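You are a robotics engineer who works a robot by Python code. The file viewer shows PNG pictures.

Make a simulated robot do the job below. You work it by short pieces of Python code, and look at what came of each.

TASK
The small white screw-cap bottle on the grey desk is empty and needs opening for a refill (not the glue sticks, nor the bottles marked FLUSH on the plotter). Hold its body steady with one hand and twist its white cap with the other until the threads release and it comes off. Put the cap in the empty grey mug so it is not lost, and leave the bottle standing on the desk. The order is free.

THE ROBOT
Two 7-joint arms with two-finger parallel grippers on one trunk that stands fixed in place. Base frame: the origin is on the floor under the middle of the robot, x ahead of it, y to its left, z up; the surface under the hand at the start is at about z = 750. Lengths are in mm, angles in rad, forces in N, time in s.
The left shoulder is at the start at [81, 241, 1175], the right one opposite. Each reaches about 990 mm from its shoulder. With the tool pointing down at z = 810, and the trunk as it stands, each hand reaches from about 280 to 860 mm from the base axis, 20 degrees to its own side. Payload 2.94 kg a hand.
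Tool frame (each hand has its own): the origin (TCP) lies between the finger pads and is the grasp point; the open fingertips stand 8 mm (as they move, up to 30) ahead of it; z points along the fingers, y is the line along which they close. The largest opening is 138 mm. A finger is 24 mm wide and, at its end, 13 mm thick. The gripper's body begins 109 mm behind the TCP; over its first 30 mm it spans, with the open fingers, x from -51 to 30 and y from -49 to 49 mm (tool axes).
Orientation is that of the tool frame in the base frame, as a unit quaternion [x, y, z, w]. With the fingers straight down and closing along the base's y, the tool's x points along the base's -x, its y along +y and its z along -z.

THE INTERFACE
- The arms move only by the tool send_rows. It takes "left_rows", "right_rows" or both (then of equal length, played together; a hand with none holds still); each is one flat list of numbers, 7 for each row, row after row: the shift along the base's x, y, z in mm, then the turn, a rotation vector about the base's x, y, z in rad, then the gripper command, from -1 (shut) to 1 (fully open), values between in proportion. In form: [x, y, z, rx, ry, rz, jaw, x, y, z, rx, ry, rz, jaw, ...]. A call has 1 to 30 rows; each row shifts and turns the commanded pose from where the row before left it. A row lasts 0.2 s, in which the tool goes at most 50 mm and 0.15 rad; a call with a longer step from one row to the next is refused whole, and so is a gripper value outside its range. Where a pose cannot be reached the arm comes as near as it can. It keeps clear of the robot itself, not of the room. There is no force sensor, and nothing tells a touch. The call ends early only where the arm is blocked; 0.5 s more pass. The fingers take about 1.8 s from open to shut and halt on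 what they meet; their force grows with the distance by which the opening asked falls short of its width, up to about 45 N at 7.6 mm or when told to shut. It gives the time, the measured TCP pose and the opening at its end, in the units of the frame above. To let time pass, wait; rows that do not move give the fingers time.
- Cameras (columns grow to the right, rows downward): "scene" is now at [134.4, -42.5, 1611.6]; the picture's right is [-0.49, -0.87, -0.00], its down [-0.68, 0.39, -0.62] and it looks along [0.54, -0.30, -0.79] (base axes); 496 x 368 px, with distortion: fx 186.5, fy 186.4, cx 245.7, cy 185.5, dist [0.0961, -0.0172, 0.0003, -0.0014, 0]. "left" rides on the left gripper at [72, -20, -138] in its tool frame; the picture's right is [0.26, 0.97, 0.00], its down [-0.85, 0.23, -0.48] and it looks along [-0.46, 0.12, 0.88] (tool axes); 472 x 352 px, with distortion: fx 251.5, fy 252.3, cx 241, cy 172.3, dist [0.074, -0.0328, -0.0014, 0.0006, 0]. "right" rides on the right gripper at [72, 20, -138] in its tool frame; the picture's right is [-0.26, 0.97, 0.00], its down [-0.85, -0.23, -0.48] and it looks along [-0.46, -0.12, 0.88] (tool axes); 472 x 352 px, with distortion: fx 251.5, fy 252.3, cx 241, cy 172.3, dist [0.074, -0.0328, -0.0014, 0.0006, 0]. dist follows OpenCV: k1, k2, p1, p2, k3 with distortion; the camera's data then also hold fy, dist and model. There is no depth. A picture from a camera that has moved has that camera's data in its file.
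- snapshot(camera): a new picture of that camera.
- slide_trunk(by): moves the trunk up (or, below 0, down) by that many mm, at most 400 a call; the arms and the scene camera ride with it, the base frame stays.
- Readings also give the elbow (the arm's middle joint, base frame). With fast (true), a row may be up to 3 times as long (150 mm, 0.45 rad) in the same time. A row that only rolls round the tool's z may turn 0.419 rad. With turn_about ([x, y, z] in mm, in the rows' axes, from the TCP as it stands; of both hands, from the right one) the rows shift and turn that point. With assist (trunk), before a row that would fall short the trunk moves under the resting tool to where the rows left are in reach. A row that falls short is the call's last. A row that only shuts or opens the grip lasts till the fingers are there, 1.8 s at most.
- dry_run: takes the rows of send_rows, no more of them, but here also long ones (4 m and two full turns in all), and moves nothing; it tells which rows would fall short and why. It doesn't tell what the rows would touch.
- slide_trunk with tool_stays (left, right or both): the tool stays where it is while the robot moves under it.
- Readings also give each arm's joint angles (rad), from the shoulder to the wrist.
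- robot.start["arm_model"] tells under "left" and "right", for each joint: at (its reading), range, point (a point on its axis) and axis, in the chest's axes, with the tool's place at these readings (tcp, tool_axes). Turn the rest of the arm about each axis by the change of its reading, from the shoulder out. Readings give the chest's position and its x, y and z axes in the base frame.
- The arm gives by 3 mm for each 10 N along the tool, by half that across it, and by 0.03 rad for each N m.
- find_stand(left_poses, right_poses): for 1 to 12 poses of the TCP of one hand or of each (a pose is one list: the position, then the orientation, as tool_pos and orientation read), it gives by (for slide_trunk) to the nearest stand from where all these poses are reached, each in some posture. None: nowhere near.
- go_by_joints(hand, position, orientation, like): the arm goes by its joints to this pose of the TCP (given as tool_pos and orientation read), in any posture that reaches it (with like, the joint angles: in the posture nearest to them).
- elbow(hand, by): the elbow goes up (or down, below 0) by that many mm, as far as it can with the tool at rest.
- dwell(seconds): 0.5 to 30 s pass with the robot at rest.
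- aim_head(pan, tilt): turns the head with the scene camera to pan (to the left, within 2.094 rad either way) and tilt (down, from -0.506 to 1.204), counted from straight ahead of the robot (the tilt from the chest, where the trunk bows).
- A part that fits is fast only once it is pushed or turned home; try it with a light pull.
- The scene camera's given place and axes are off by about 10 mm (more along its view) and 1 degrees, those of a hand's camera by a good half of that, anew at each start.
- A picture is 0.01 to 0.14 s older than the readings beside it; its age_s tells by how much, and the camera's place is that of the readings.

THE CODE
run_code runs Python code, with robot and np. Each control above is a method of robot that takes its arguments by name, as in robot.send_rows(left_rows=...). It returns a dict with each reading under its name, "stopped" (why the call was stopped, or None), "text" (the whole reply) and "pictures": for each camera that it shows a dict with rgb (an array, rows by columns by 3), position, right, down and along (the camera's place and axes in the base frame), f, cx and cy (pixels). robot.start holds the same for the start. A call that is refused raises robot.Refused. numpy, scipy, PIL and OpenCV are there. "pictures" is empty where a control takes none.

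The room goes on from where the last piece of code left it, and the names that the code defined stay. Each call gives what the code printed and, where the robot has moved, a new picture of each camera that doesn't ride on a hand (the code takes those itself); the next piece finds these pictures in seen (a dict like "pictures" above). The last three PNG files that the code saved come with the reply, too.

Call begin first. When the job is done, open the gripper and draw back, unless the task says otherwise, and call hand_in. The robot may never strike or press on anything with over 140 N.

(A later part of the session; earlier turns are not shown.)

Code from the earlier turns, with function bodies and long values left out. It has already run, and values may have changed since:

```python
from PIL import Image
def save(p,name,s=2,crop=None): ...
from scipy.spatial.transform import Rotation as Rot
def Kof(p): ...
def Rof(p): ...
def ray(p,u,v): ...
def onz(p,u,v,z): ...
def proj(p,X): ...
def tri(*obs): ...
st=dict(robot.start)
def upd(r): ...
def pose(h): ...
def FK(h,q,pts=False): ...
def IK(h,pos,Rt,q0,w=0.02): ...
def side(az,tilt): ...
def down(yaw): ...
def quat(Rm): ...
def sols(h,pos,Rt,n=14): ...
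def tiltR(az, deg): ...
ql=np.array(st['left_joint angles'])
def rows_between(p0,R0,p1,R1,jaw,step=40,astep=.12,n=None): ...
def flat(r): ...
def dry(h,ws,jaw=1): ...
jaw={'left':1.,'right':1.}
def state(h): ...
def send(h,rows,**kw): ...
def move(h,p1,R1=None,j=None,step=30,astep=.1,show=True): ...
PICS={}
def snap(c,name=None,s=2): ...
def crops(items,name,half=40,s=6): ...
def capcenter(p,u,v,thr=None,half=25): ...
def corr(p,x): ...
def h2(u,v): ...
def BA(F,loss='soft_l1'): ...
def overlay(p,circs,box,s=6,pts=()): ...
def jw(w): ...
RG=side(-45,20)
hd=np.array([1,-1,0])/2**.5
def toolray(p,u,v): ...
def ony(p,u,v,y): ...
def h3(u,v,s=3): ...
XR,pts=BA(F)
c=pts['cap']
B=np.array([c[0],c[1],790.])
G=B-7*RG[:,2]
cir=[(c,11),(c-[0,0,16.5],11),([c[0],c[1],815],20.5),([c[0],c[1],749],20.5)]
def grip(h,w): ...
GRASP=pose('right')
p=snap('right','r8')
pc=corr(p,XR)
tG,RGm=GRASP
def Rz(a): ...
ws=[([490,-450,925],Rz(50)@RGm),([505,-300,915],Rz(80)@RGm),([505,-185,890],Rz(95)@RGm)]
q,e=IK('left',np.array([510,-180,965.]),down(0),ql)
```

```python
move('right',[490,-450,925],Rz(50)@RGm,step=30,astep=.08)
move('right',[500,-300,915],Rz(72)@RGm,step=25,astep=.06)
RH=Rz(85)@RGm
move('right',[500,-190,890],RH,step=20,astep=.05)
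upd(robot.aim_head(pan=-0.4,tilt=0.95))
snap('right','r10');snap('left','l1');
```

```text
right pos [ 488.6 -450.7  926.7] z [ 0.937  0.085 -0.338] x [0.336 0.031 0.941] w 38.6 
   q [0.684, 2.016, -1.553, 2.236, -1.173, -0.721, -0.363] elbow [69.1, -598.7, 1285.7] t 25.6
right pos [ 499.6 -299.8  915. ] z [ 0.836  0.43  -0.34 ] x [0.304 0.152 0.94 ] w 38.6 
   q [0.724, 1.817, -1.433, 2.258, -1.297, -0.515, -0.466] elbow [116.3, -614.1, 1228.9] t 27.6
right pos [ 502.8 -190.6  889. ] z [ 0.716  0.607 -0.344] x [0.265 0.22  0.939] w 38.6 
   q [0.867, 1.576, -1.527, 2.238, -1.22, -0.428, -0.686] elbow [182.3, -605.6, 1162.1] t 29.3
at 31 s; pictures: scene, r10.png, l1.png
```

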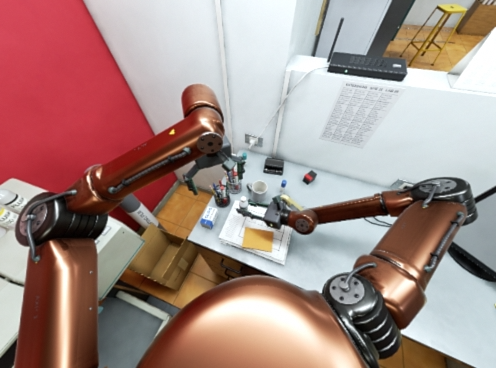

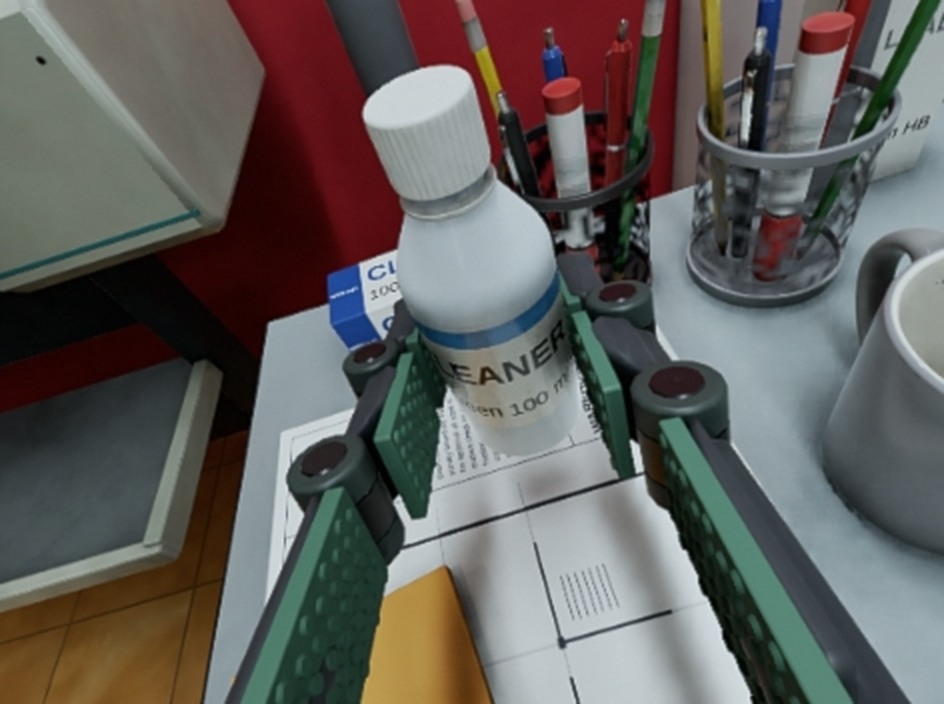

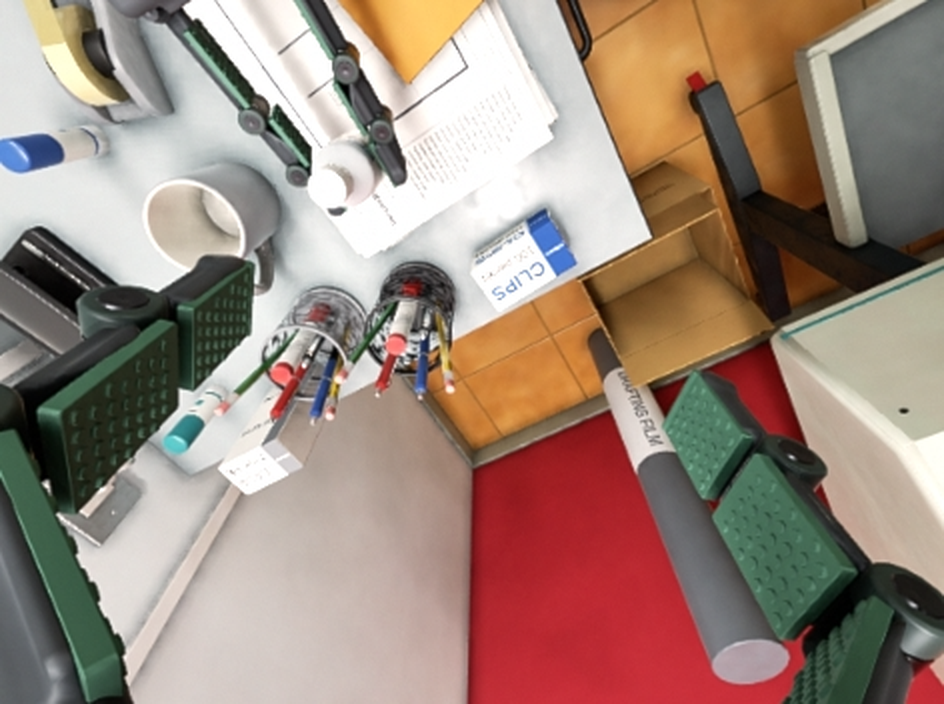

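```python
c=np.array([454.5,-712.5,859.]);capT=RGm.T@(c-tG);axT=RGm.T@np.array([0,0,1.])
def capnow():
    t,Rm=pose('right');return t+Rm@capT,Rm@axT
C,ax=capnow();print(C,ax)
move('left',C+[0,0,130],down(0),j=jw(44),step=20)
move('left',C+[0,0,60],down(0),step=15)
def roll(h,deg,n=None,dz=0,j=None):
    p,Rm=pose(h);a=-Rm[:,2]
    if n is None:n=max(1,int(np.ceil(abs(np.radians(deg))/.3)))
    if j is not None:jaw[h]=j
    ok=send(h,[list(a*dz/n)+list(a*np.radians(deg)/n)+[jaw[h]]]*n);state(h);return ok
snap('left','l2');snap('right','r11');
```

```text
[ 508.56  -184.398  953.975] [0.002 0.002 1.   ]
left pos [ 511.  -182.4 1083.5] z [ 0.    -0.004 -1.   ] x [-1.    -0.002  0.   ] w 43.9 
   q [1.934, 0.281, -1.133, 1.464, 1.805, -1.716, 1.625] elbow [433.4, 161.3, 1281.5] t 32.2
left pos [ 507.4 -186.3 1014.7] z [ 0.002  0.006 -1.   ] x [-1.     0.006 -0.002] w 43.9 
   q [1.841, 0.258, -1.203, 1.531, 1.717, -1.642, 1.655] elbow [443.0, 163.1, 1246.6] t 33.7
at 34 s; pictures: scene, l2.png, r11.png
```

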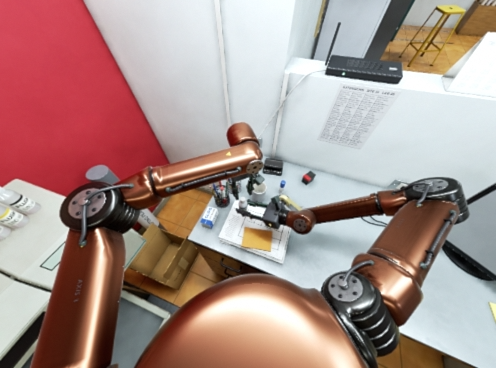

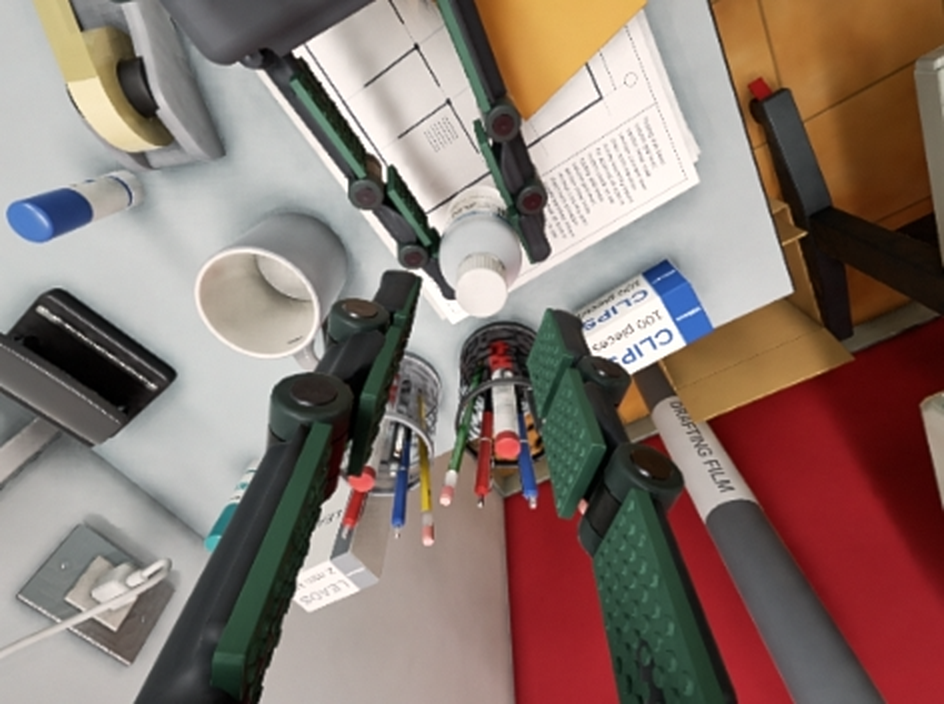

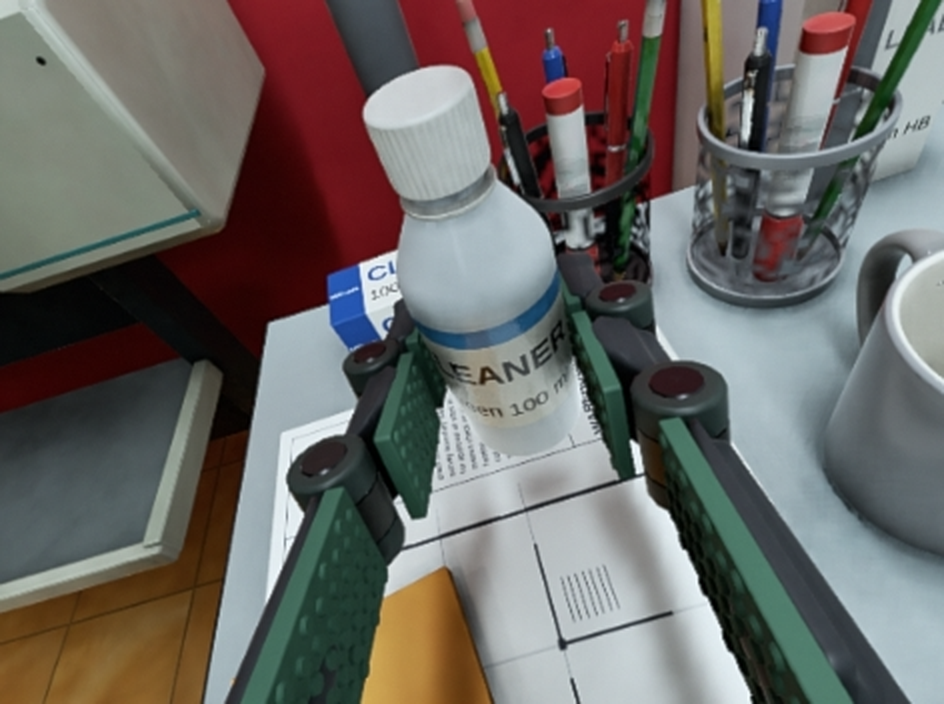

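```python
for i,a in enumerate((-85,-85,-85)):
    roll('left',a);snap('left','l%d'%(3+i))
crops([(PICS['l%d'%i],(240,143)) for i in(2,3,4,5)],'a.png',25,8)
```

```text
left pos [ 507.3 -186.9 1016.2] z [ 0.001  0.01  -1.   ] x [-0.083  0.996  0.01 ] w 43.9 
   q [1.791, 0.234, -1.145, 1.524, 1.66, -1.702, 0.178] elbow [442.7, 163.5, 1228.6] t 35.4
left pos [ 507.  -186.8 1015.8] z [-0.001  0.014 -1.   ] x [0.985 0.171 0.001] w 43.9 
   q [1.766, 0.218, -1.107, 1.522, 1.632, -1.745, -1.3] elbow [444.3, 156.9, 1217.2] t 37.5
left pos [ 506.  -185.9 1017.3] z [-0.006  0.015 -1.   ] x [ 0.254 -0.967 -0.016] w 43.9 
   q [1.754, 0.211, -1.089, 1.52, 1.623, -1.763, -2.784] elbow [442.3, 156.9, 1213.4] t 39.2
origin 215 118
origin 215 118
origin 215 118
origin 215 118
at 39 s; pictures: scene, l4.png, l5.png, a.png
```

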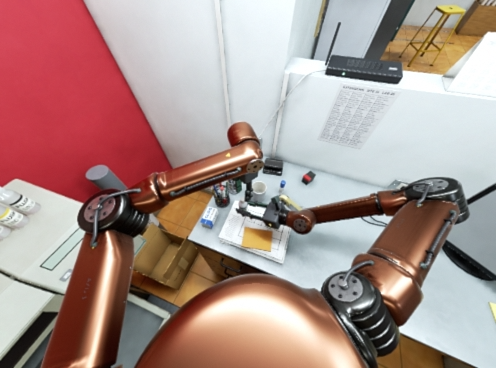

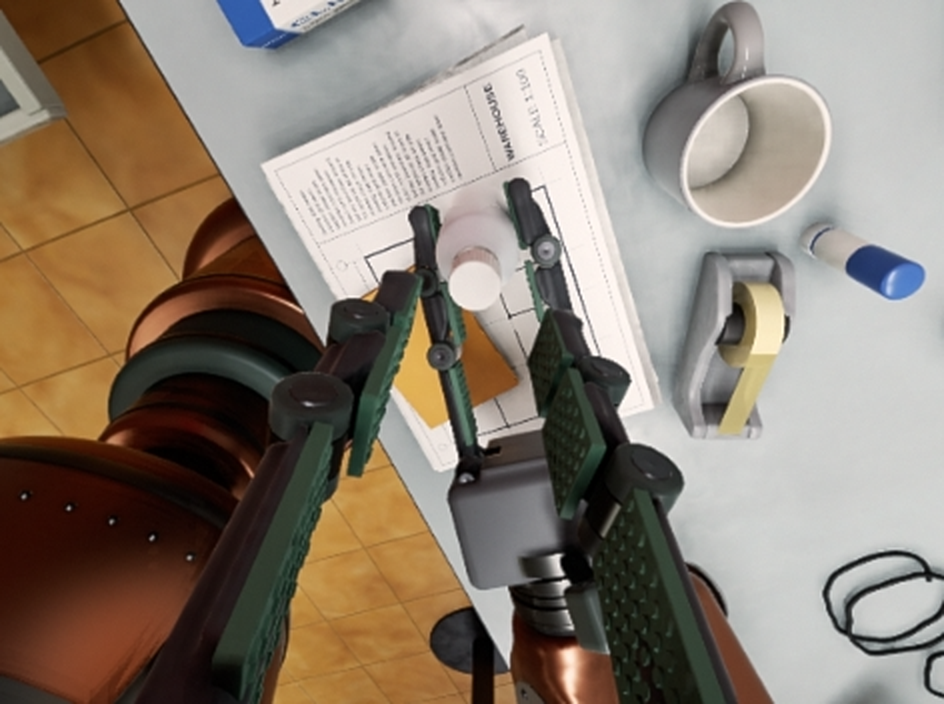

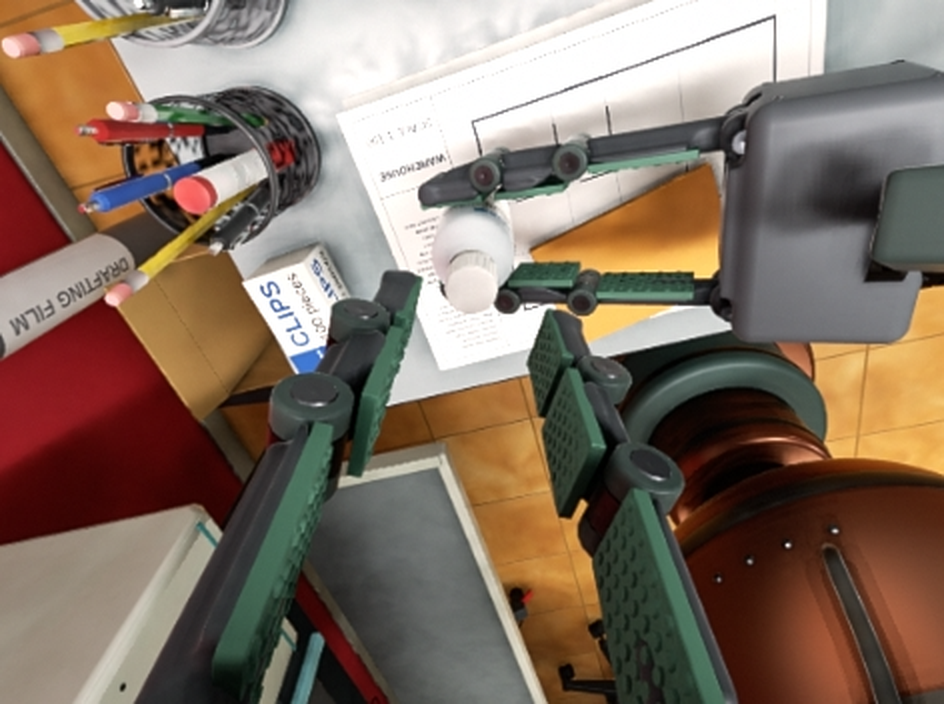

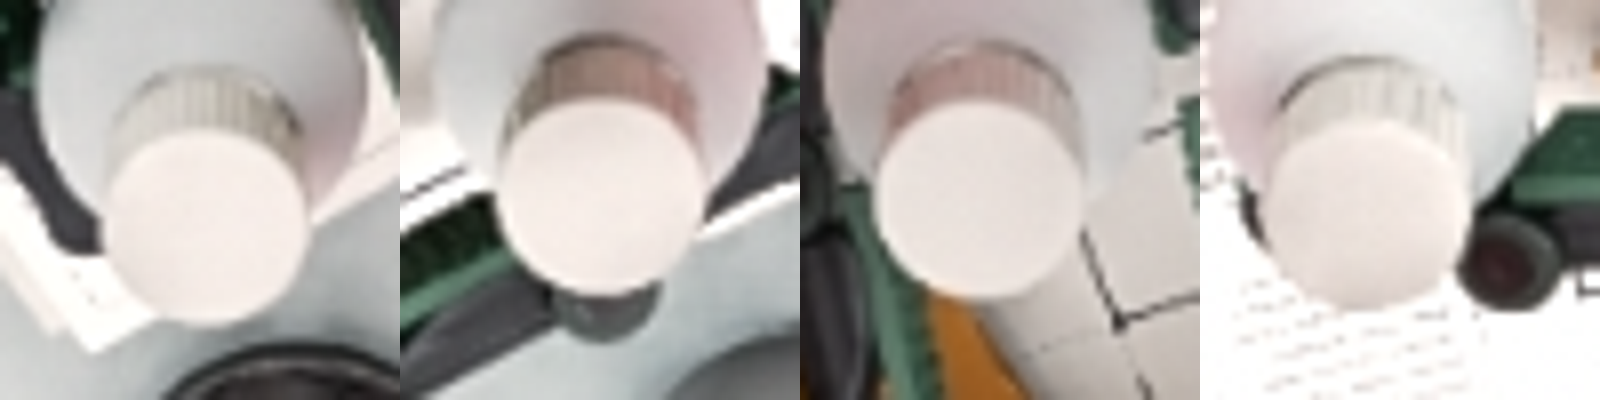

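```python
save(PICS['l3'],'l3.png',2)
def c8(u,v):return(215+u/8-.5,118+v/8-.5)
FL={'cap':{'l1':h2(328,189),'l2':c8(207,226),'l3':c8(200,196),'l4':c8(178,198),'l5':c8(165,216)},
'mug':{'l0':(50+285/6-.5,60+318/6-.5),'l2':h2(257,301),'l4':h2(755,151)},
'glue':{'l0':h2(13,153),'l2':h2(29,220),'l4':h2(903,280)},
'marker':{'l0':h2(397,345),'l2':h2(508,445),'l5':h2(193,195)},
'stick':{'l0':h2(410,82),'l2':h2(524,120)},
'draw':{'l0':h2(333,162),'l4':h2(546,187),'l5':h2(474,121)},
'draw2':{'l0':h2(468,66),'l2':h2(601,98),'l4':h2(365,257)},
'paperc':{'l0':h2(365,257),'l2':h2(452,324),'l4':h2(547,33),'l5':h2(337,113)},
}
XL,ptl=BA(FL)
pc=corr(PICS['l5'],XL)
for uv,y in[((419,277),-21.95),((549,309),21.95),((529,361),21.95)]: print(ony(pc,*h2(*uv),y))
print(capnow())
```

```text
mount [ 1.614 -4.015 -3.159] [-0.372  0.302 -0.385]
cap [ 507.617 -183.178  962.14 ] {'l1': (-0.4, -0.0), 'l2': (0.7, -0.3), 'l3': (0.2, -0.0), 'l4': (-0.1, 0.8), 'l5': (-0.9, -0.6)}
mug [ 607.375 -315.675  832.329] {'l0': (0.6, 0.4), 'l2': (0.1, -0.3), 'l4': (0.5, 0.3)}
glue [ 584.153 -444.387  841.648] {'l0': (-0.3, 0.6), 'l2': (0.0, -0.2), 'l4': (-0.2, -0.0)}
marker [ 639.017 -128.581  891.045] {'l0': (-0.2, -0.6), 'l2': (0.5, 0.2), 'l5': (-0.1, -0.2)}
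stick [ 453.576 -168.177  785.671] {'l0': (-0.1, 0.4), 'l2': (0.1, -0.3)}
draw [ 531.68  -221.133  790.684] {'l0': (-0.2, -0.2), 'l4': (-0.6, 0.4), 'l5': (-0.7, -0.4)}
draw2 [ 428.841 -124.317  789.633] {'l0': (0.0, 0.1), 'l2': (0.2, -0.1), 'l4': (0.3, 0.0)}
paperc [ 610.096 -179.172  790.826] {'l0': (0.6, -0.0), 'l2': (0.3, -0.1), 'l4': (0.4, 0.6), 'l5': (-0.7, -0.1)}
[ 25.607 -21.95  -12.671]
[14.525 21.95  16.499]
[-6.714 21.95  16.775]
(array([ 507.055, -182.714,  954.277]), array([0.002, 0.002, 1.   ]))
at 39 s; pictures: l3.png
```

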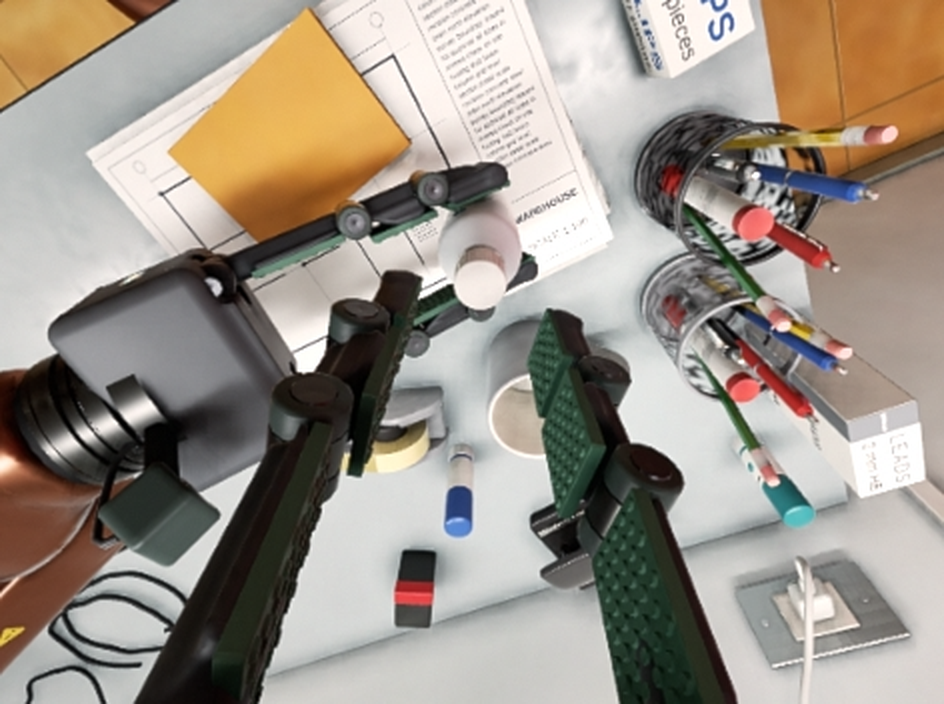

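```python
move('left',[507.5,-183,992],down(-255),j=jw(40),step=8,astep=.02)
p=snap('right','r12',3);snap('left','l6',3);print(capnow())
pc=corr(p,XR);t,Rm=pose('left')
print(proj(pc,[t+Rm@np.array([x,y,27]) for x in(-12,12) for y in(-20,20)])*3)
```

```text
left pos [ 508.6 -182.8  991.6] z [-0.002  0.004 -1.   ] x [ 0.261 -0.965 -0.004] w 40.1 
   q [1.733, 0.223, -1.101, 1.553, 1.6, -1.742, -2.768] elbow [450.7, 163.1, 1190.1] t 40.4
(array([ 507.06 , -182.798,  954.275]), array([0.002, 0.002, 1.   ]))
[[579.015   8.621]
 [427.596 161.913]
 [737.369 -20.805]
 [611.261 145.661]]
at 40 s; pictures: scene, r12.png, l6.png
```

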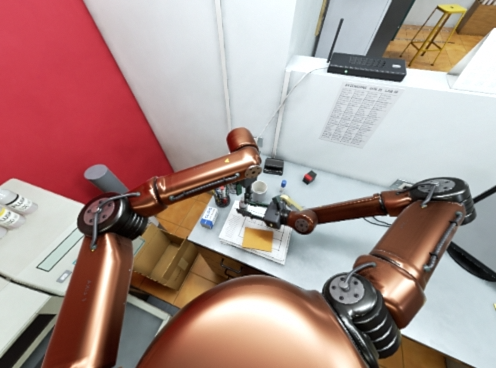

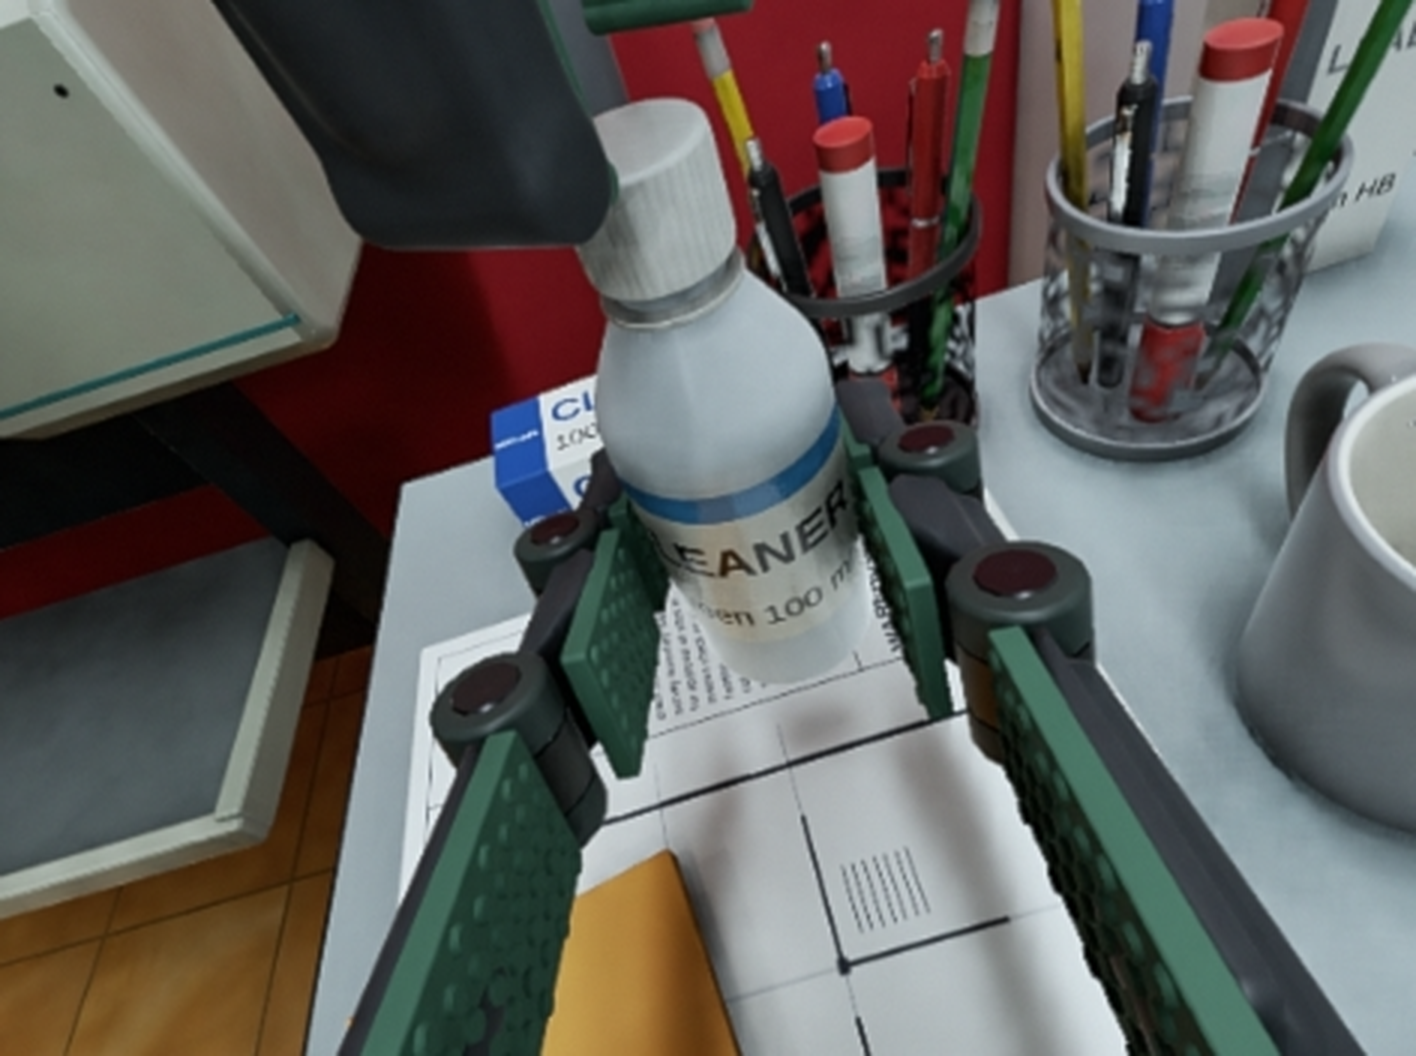

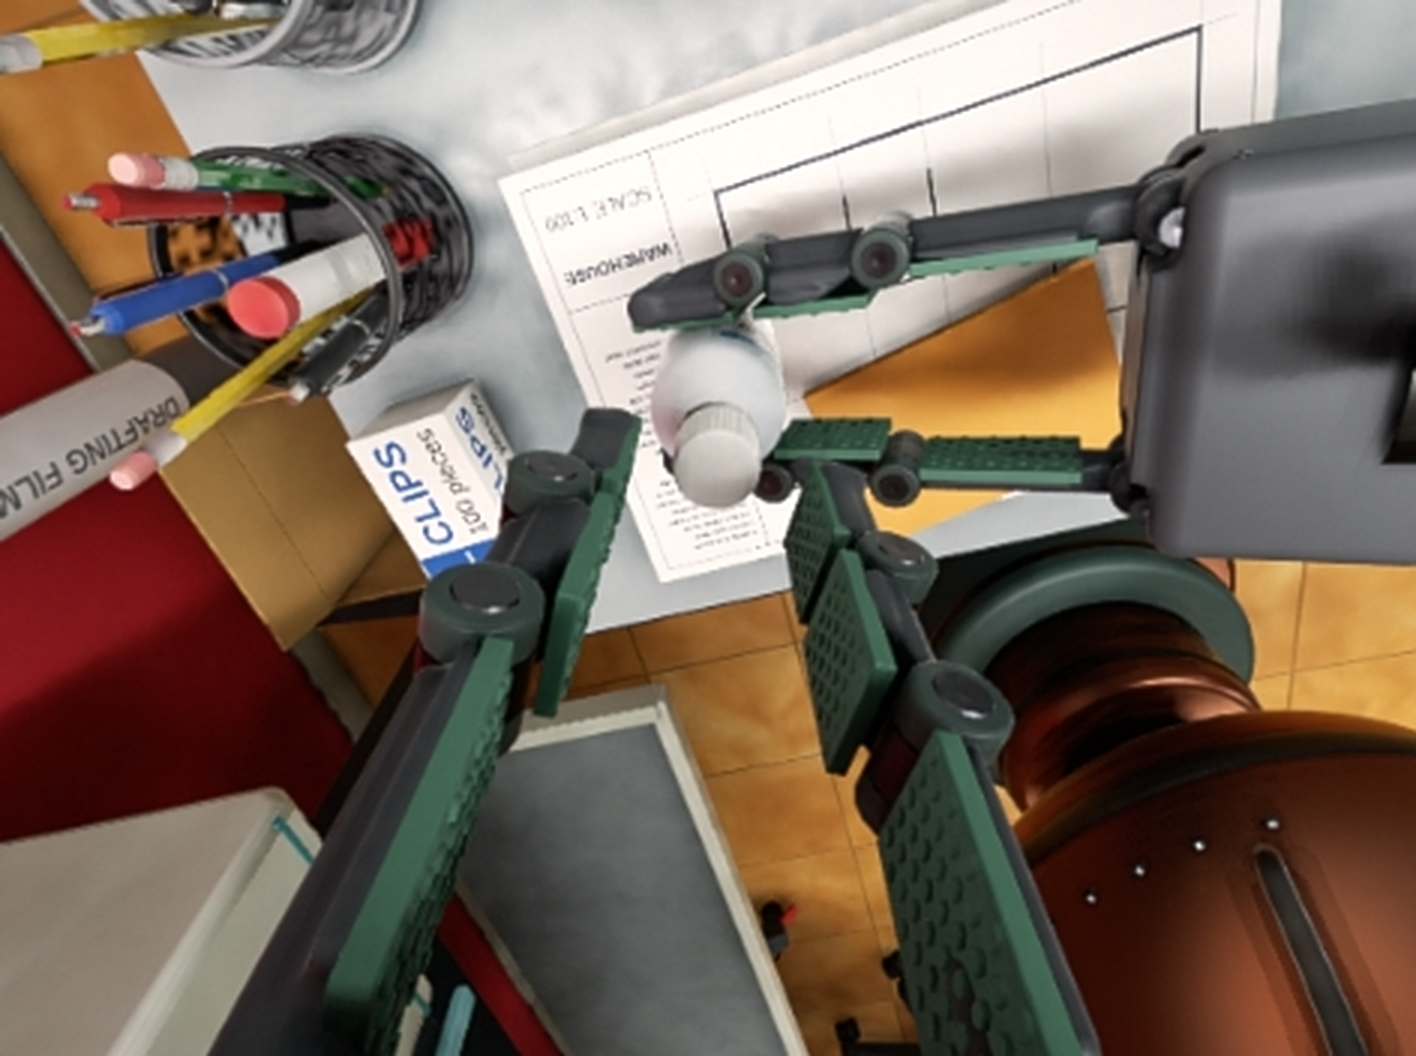

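```python
def rel(h,d,rv=(0,0,0),n=3,j=None):
    if j is not None: jaw[h]=j
    ok=send(h,[list(np.array(d,float)/n)+list(np.array(rv,float)/n)+[jaw[h]]]*n);state(h);return ok
rel('left',[-1,0,-19.5],n=4)
grip('left',28)
p=snap('right','r13',3);pl=snap('left','l7',3);print(capnow());state('left')
```

```text
left pos [ 508.1 -183.3  971.5] z [-0.002  0.004 -1.   ] x [ 0.263 -0.965 -0.004] w 39.7 
   q [1.703, 0.22, -1.126, 1.566, 1.573, -1.719, -2.765] elbow [447.6, 166.9, 1180.9] t 41.7
left asked 28 width 27.7
(array([ 507.06 , -182.798,  954.275]), array([0.002, 0.002, 1.   ]))
left pos [ 507.6 -182.2  971.5] z [ 0.004 -0.001 -1.   ] x [ 0.265 -0.964  0.002] w 27.7 
   q [1.702, 0.225, -1.127, 1.578, 1.566, -1.716, -2.758] elbow [449.6, 170.4, 1177.2] t 42.3
at 42 s; pictures: scene, r13.png, l7.png
```

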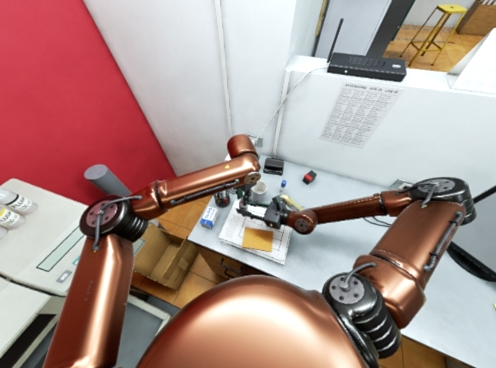

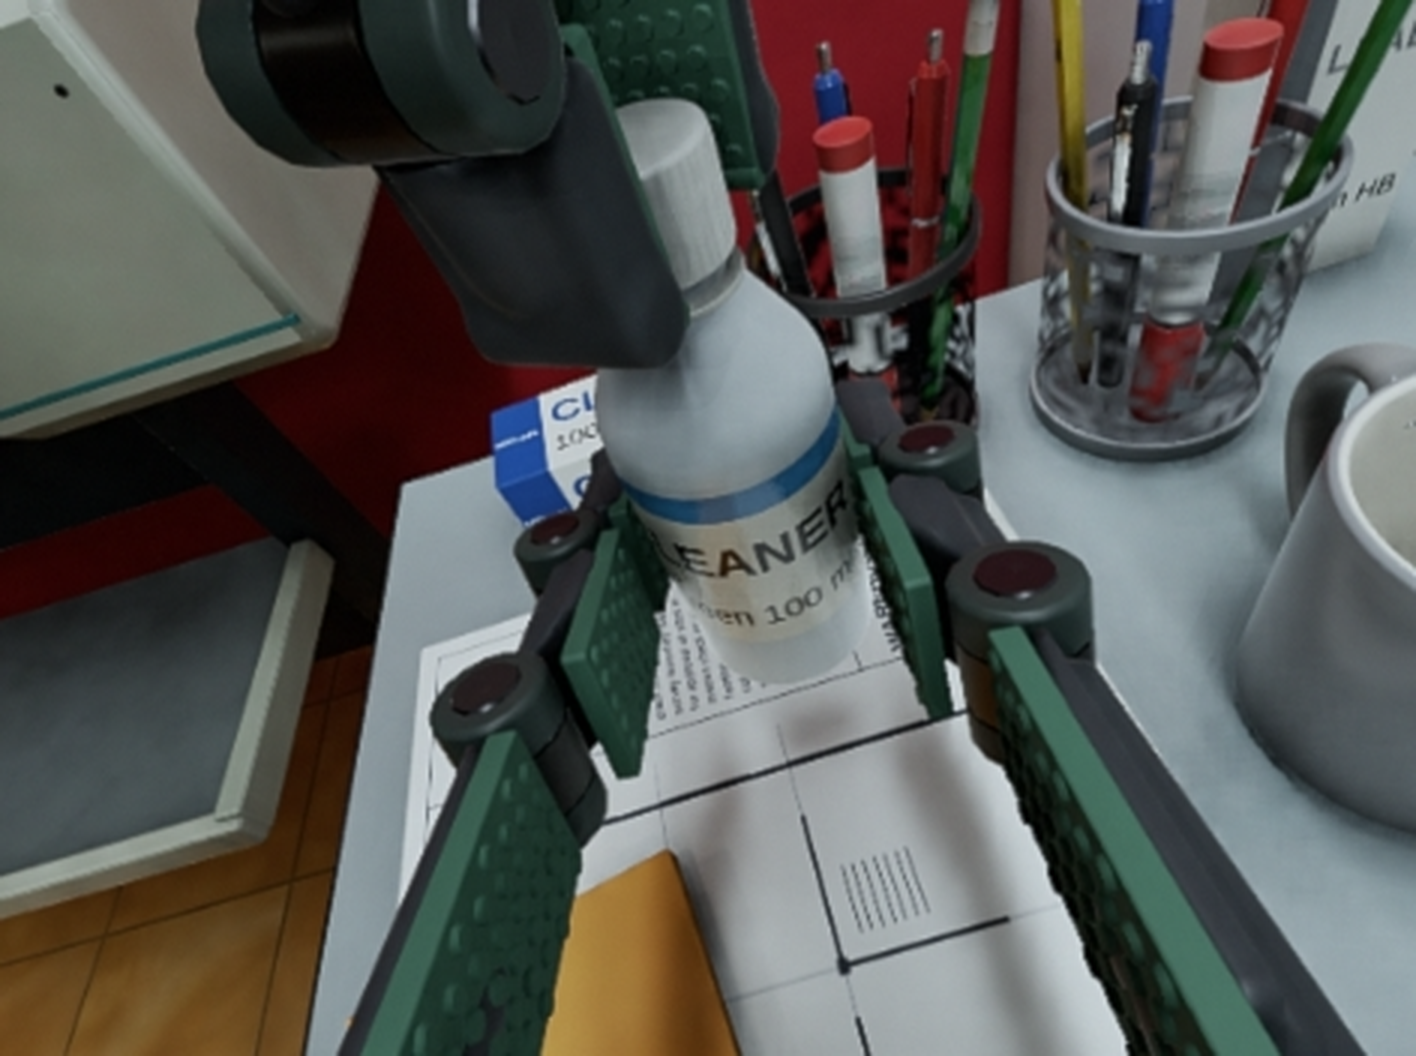

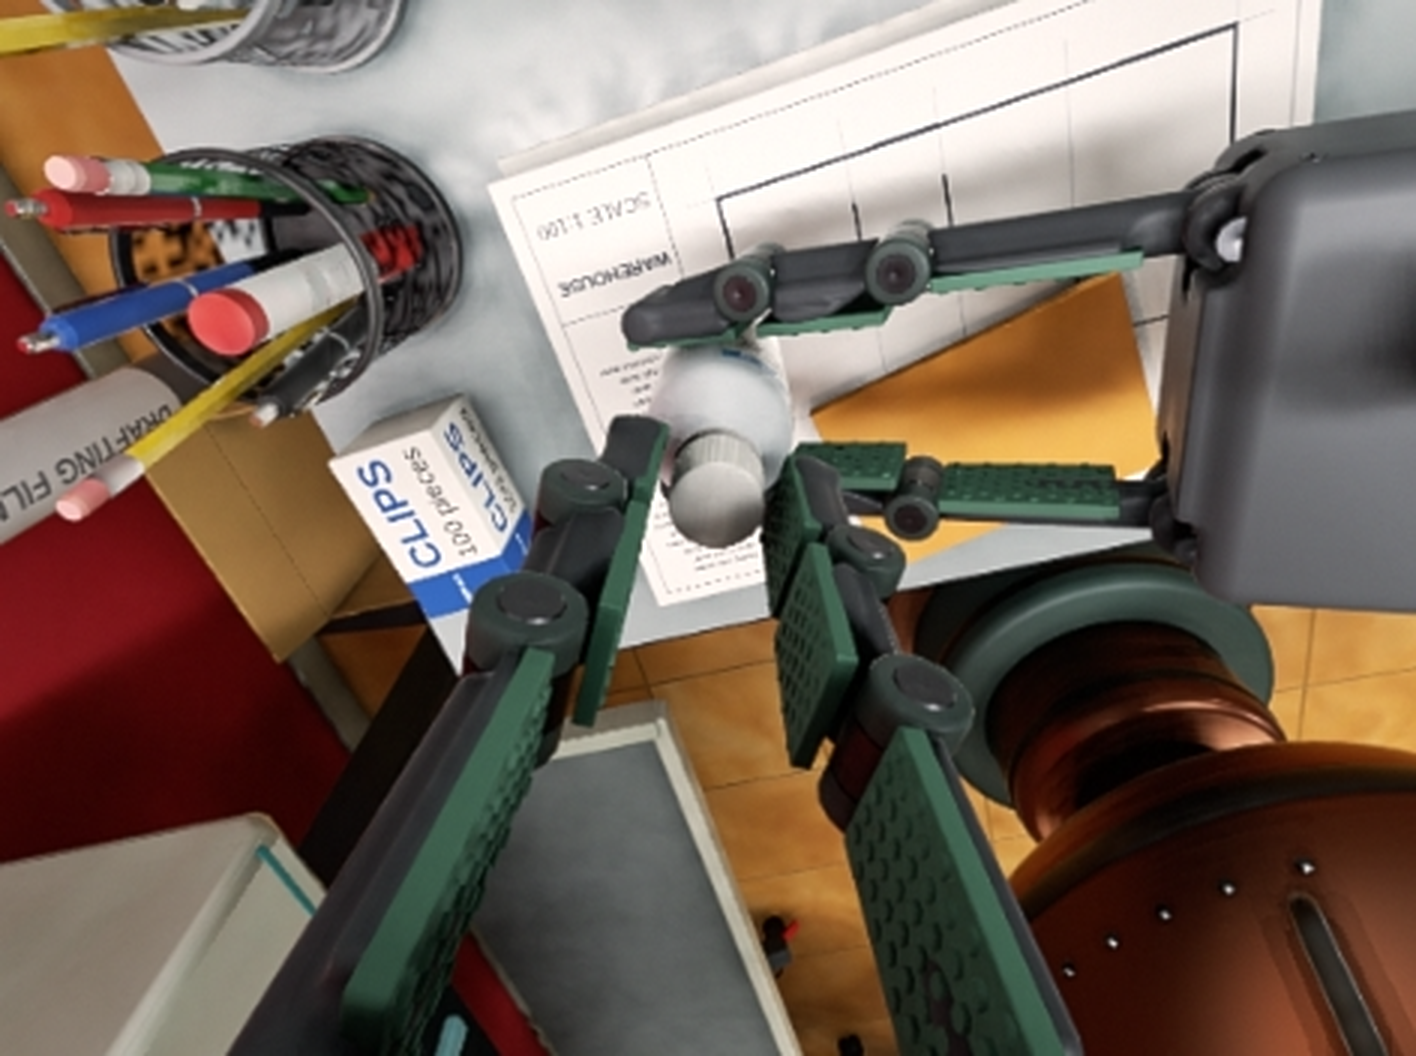

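```python
pc=corr(p,XR);t,Rm=pose('left')
for zz in(28,30,32):print(zz,proj(pc,[t+Rm@np.array([-12,y,zz]) for y in(-13.85,13.85)]).ravel()*3)
C,_=capnow()
for dz in(0,15,16.5,18): print('capfront',dz,proj(pc,C+[-11*.77,-11*.64,-dz])*3)
grip('left',20);grip('left',0);send('left',[[0]*6+[-1]]*2);state('left');state('right')
p=snap('right','r14',2);pl=snap('left','l8',2)
```

```text
28 [610.567 182.936 530.931 293.505]
30 [615.253 195.141 537.41  305.691]
32 [619.816 207.025 543.696 317.518]
capfront 0 [[616.284 199.165]]
capfront 15 [[656.295 304.341]]
capfront 16.5 [[659.796 313.537]]
capfront 18 [[663.22  322.528]]
left asked 20 width 21.6
left asked 0 width 21.6
left pos [ 507.3 -182.4  971.4] z [ 0.006  0.001 -1.   ] x [ 0.263 -0.965  0.001] w 21.6 
   q [1.702, 0.223, -1.127, 1.576, 1.566, -1.717, -2.758] elbow [451.1, 168.1, 1179.4] t 44.3
right pos [ 501.2 -189.   889.3] z [ 0.718  0.606 -0.343] x [0.264 0.218 0.939] w 38.6 
   q [0.864, 1.571, -1.527, 2.232, -1.225, -0.431, -0.681] elbow [181.8, -607.9, 1163.5] t 44.3
at 44 s; pictures: scene, r14.png, l8.png
```

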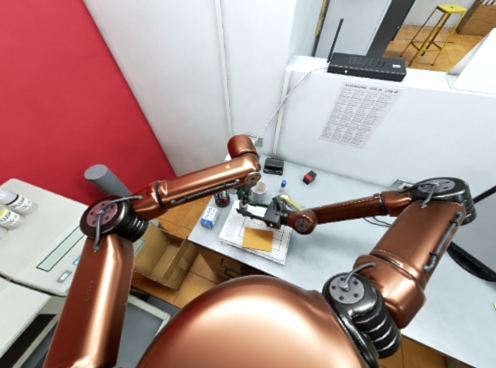

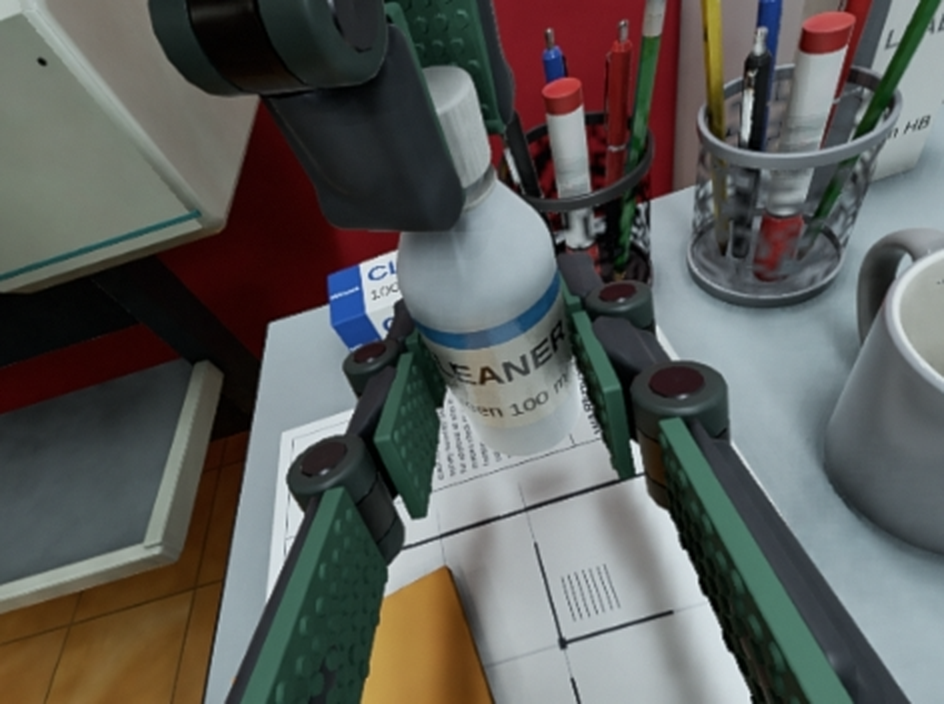

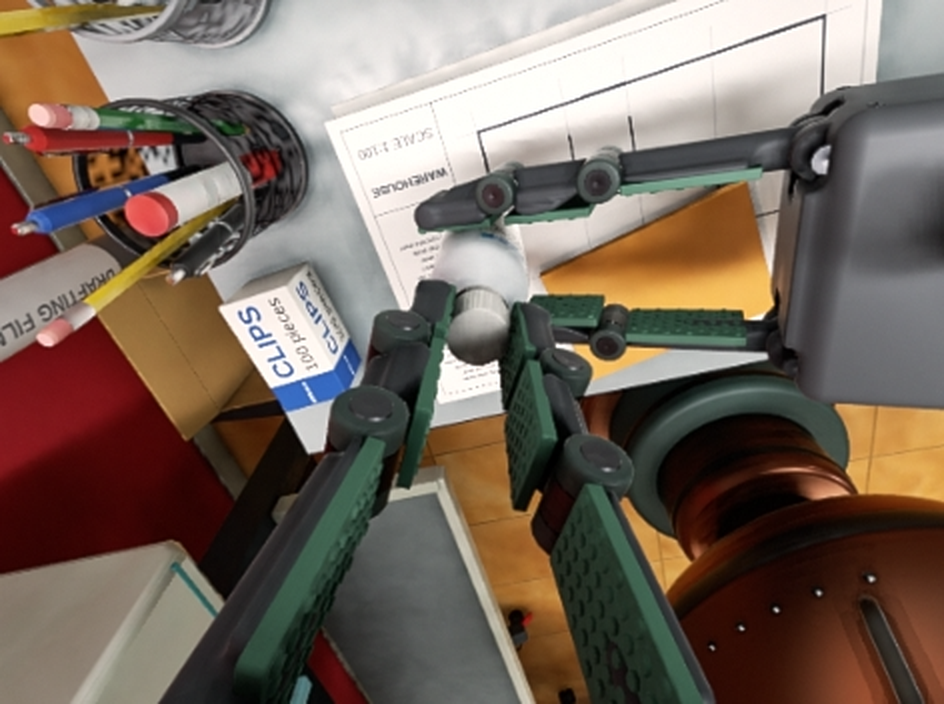

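```python
def twist(deg,dz,rate=.12):
    n=max(1,int(np.ceil(abs(np.radians(deg))/rate)))
    ok=rel('left',[0,0,dz],[0,0,np.radians(deg)],n=n);state('right');return ok
def duo(name):
    a=snap('right');b=snap('left');PICS[name+'r']=a;PICS[name+'l']=b
    ia=np.array(Image.fromarray(a['rgb']).crop((150,0,330,240)).resize((720,960),Image.BICUBIC))
    ib=np.array(Image.fromarray(b['rgb']).crop((180,85,300,245)).resize((720,960),Image.BICUBIC))
    Image.fromarray(np.hstack([ia,ib])).save(name+'.png')
duo('t0')
twist(40,.3,.07);duo('t1')
twist(70,.6,.1);duo('t2')
```

```text
left pos [ 506.9 -183.4  971.7] z [-0.003  0.003 -1.   ] x [ 0.817 -0.576 -0.004] w 21.6 
   q [1.702, 0.22, -1.129, 1.566, 1.573, -1.717, -2.075] elbow [449.6, 167.8, 1179.1] t 47.0
right pos [ 501.8 -189.   889.3] z [ 0.716  0.608 -0.344] x [0.266 0.218 0.939] w 38.6 
   q [0.866, 1.567, -1.529, 2.229, -1.222, -0.428, -0.684] elbow [185.6, -606.2, 1161.1] t 47.0
left pos [ 507.2 -184.1  972.5] z [-0.003 -0.003 -1.   ] x [ 0.819  0.574 -0.004] w 21.6 
   q [1.703, 0.218, -1.124, 1.564, 1.573, -1.717, -0.85] elbow [448.2, 166.8, 1177.9] t 50.2
right pos [ 501.4 -189.8  889.4] z [ 0.718  0.605 -0.344] x [0.262 0.223 0.939] w 38.6 
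   q [0.867, 1.569, -1.531, 2.232, -1.215, -0.429, -0.695] elbow [180.0, -606.1, 1161.8] t 50.2
at 50 s; pictures: scene, t0.png, t1.png, t2.png
```

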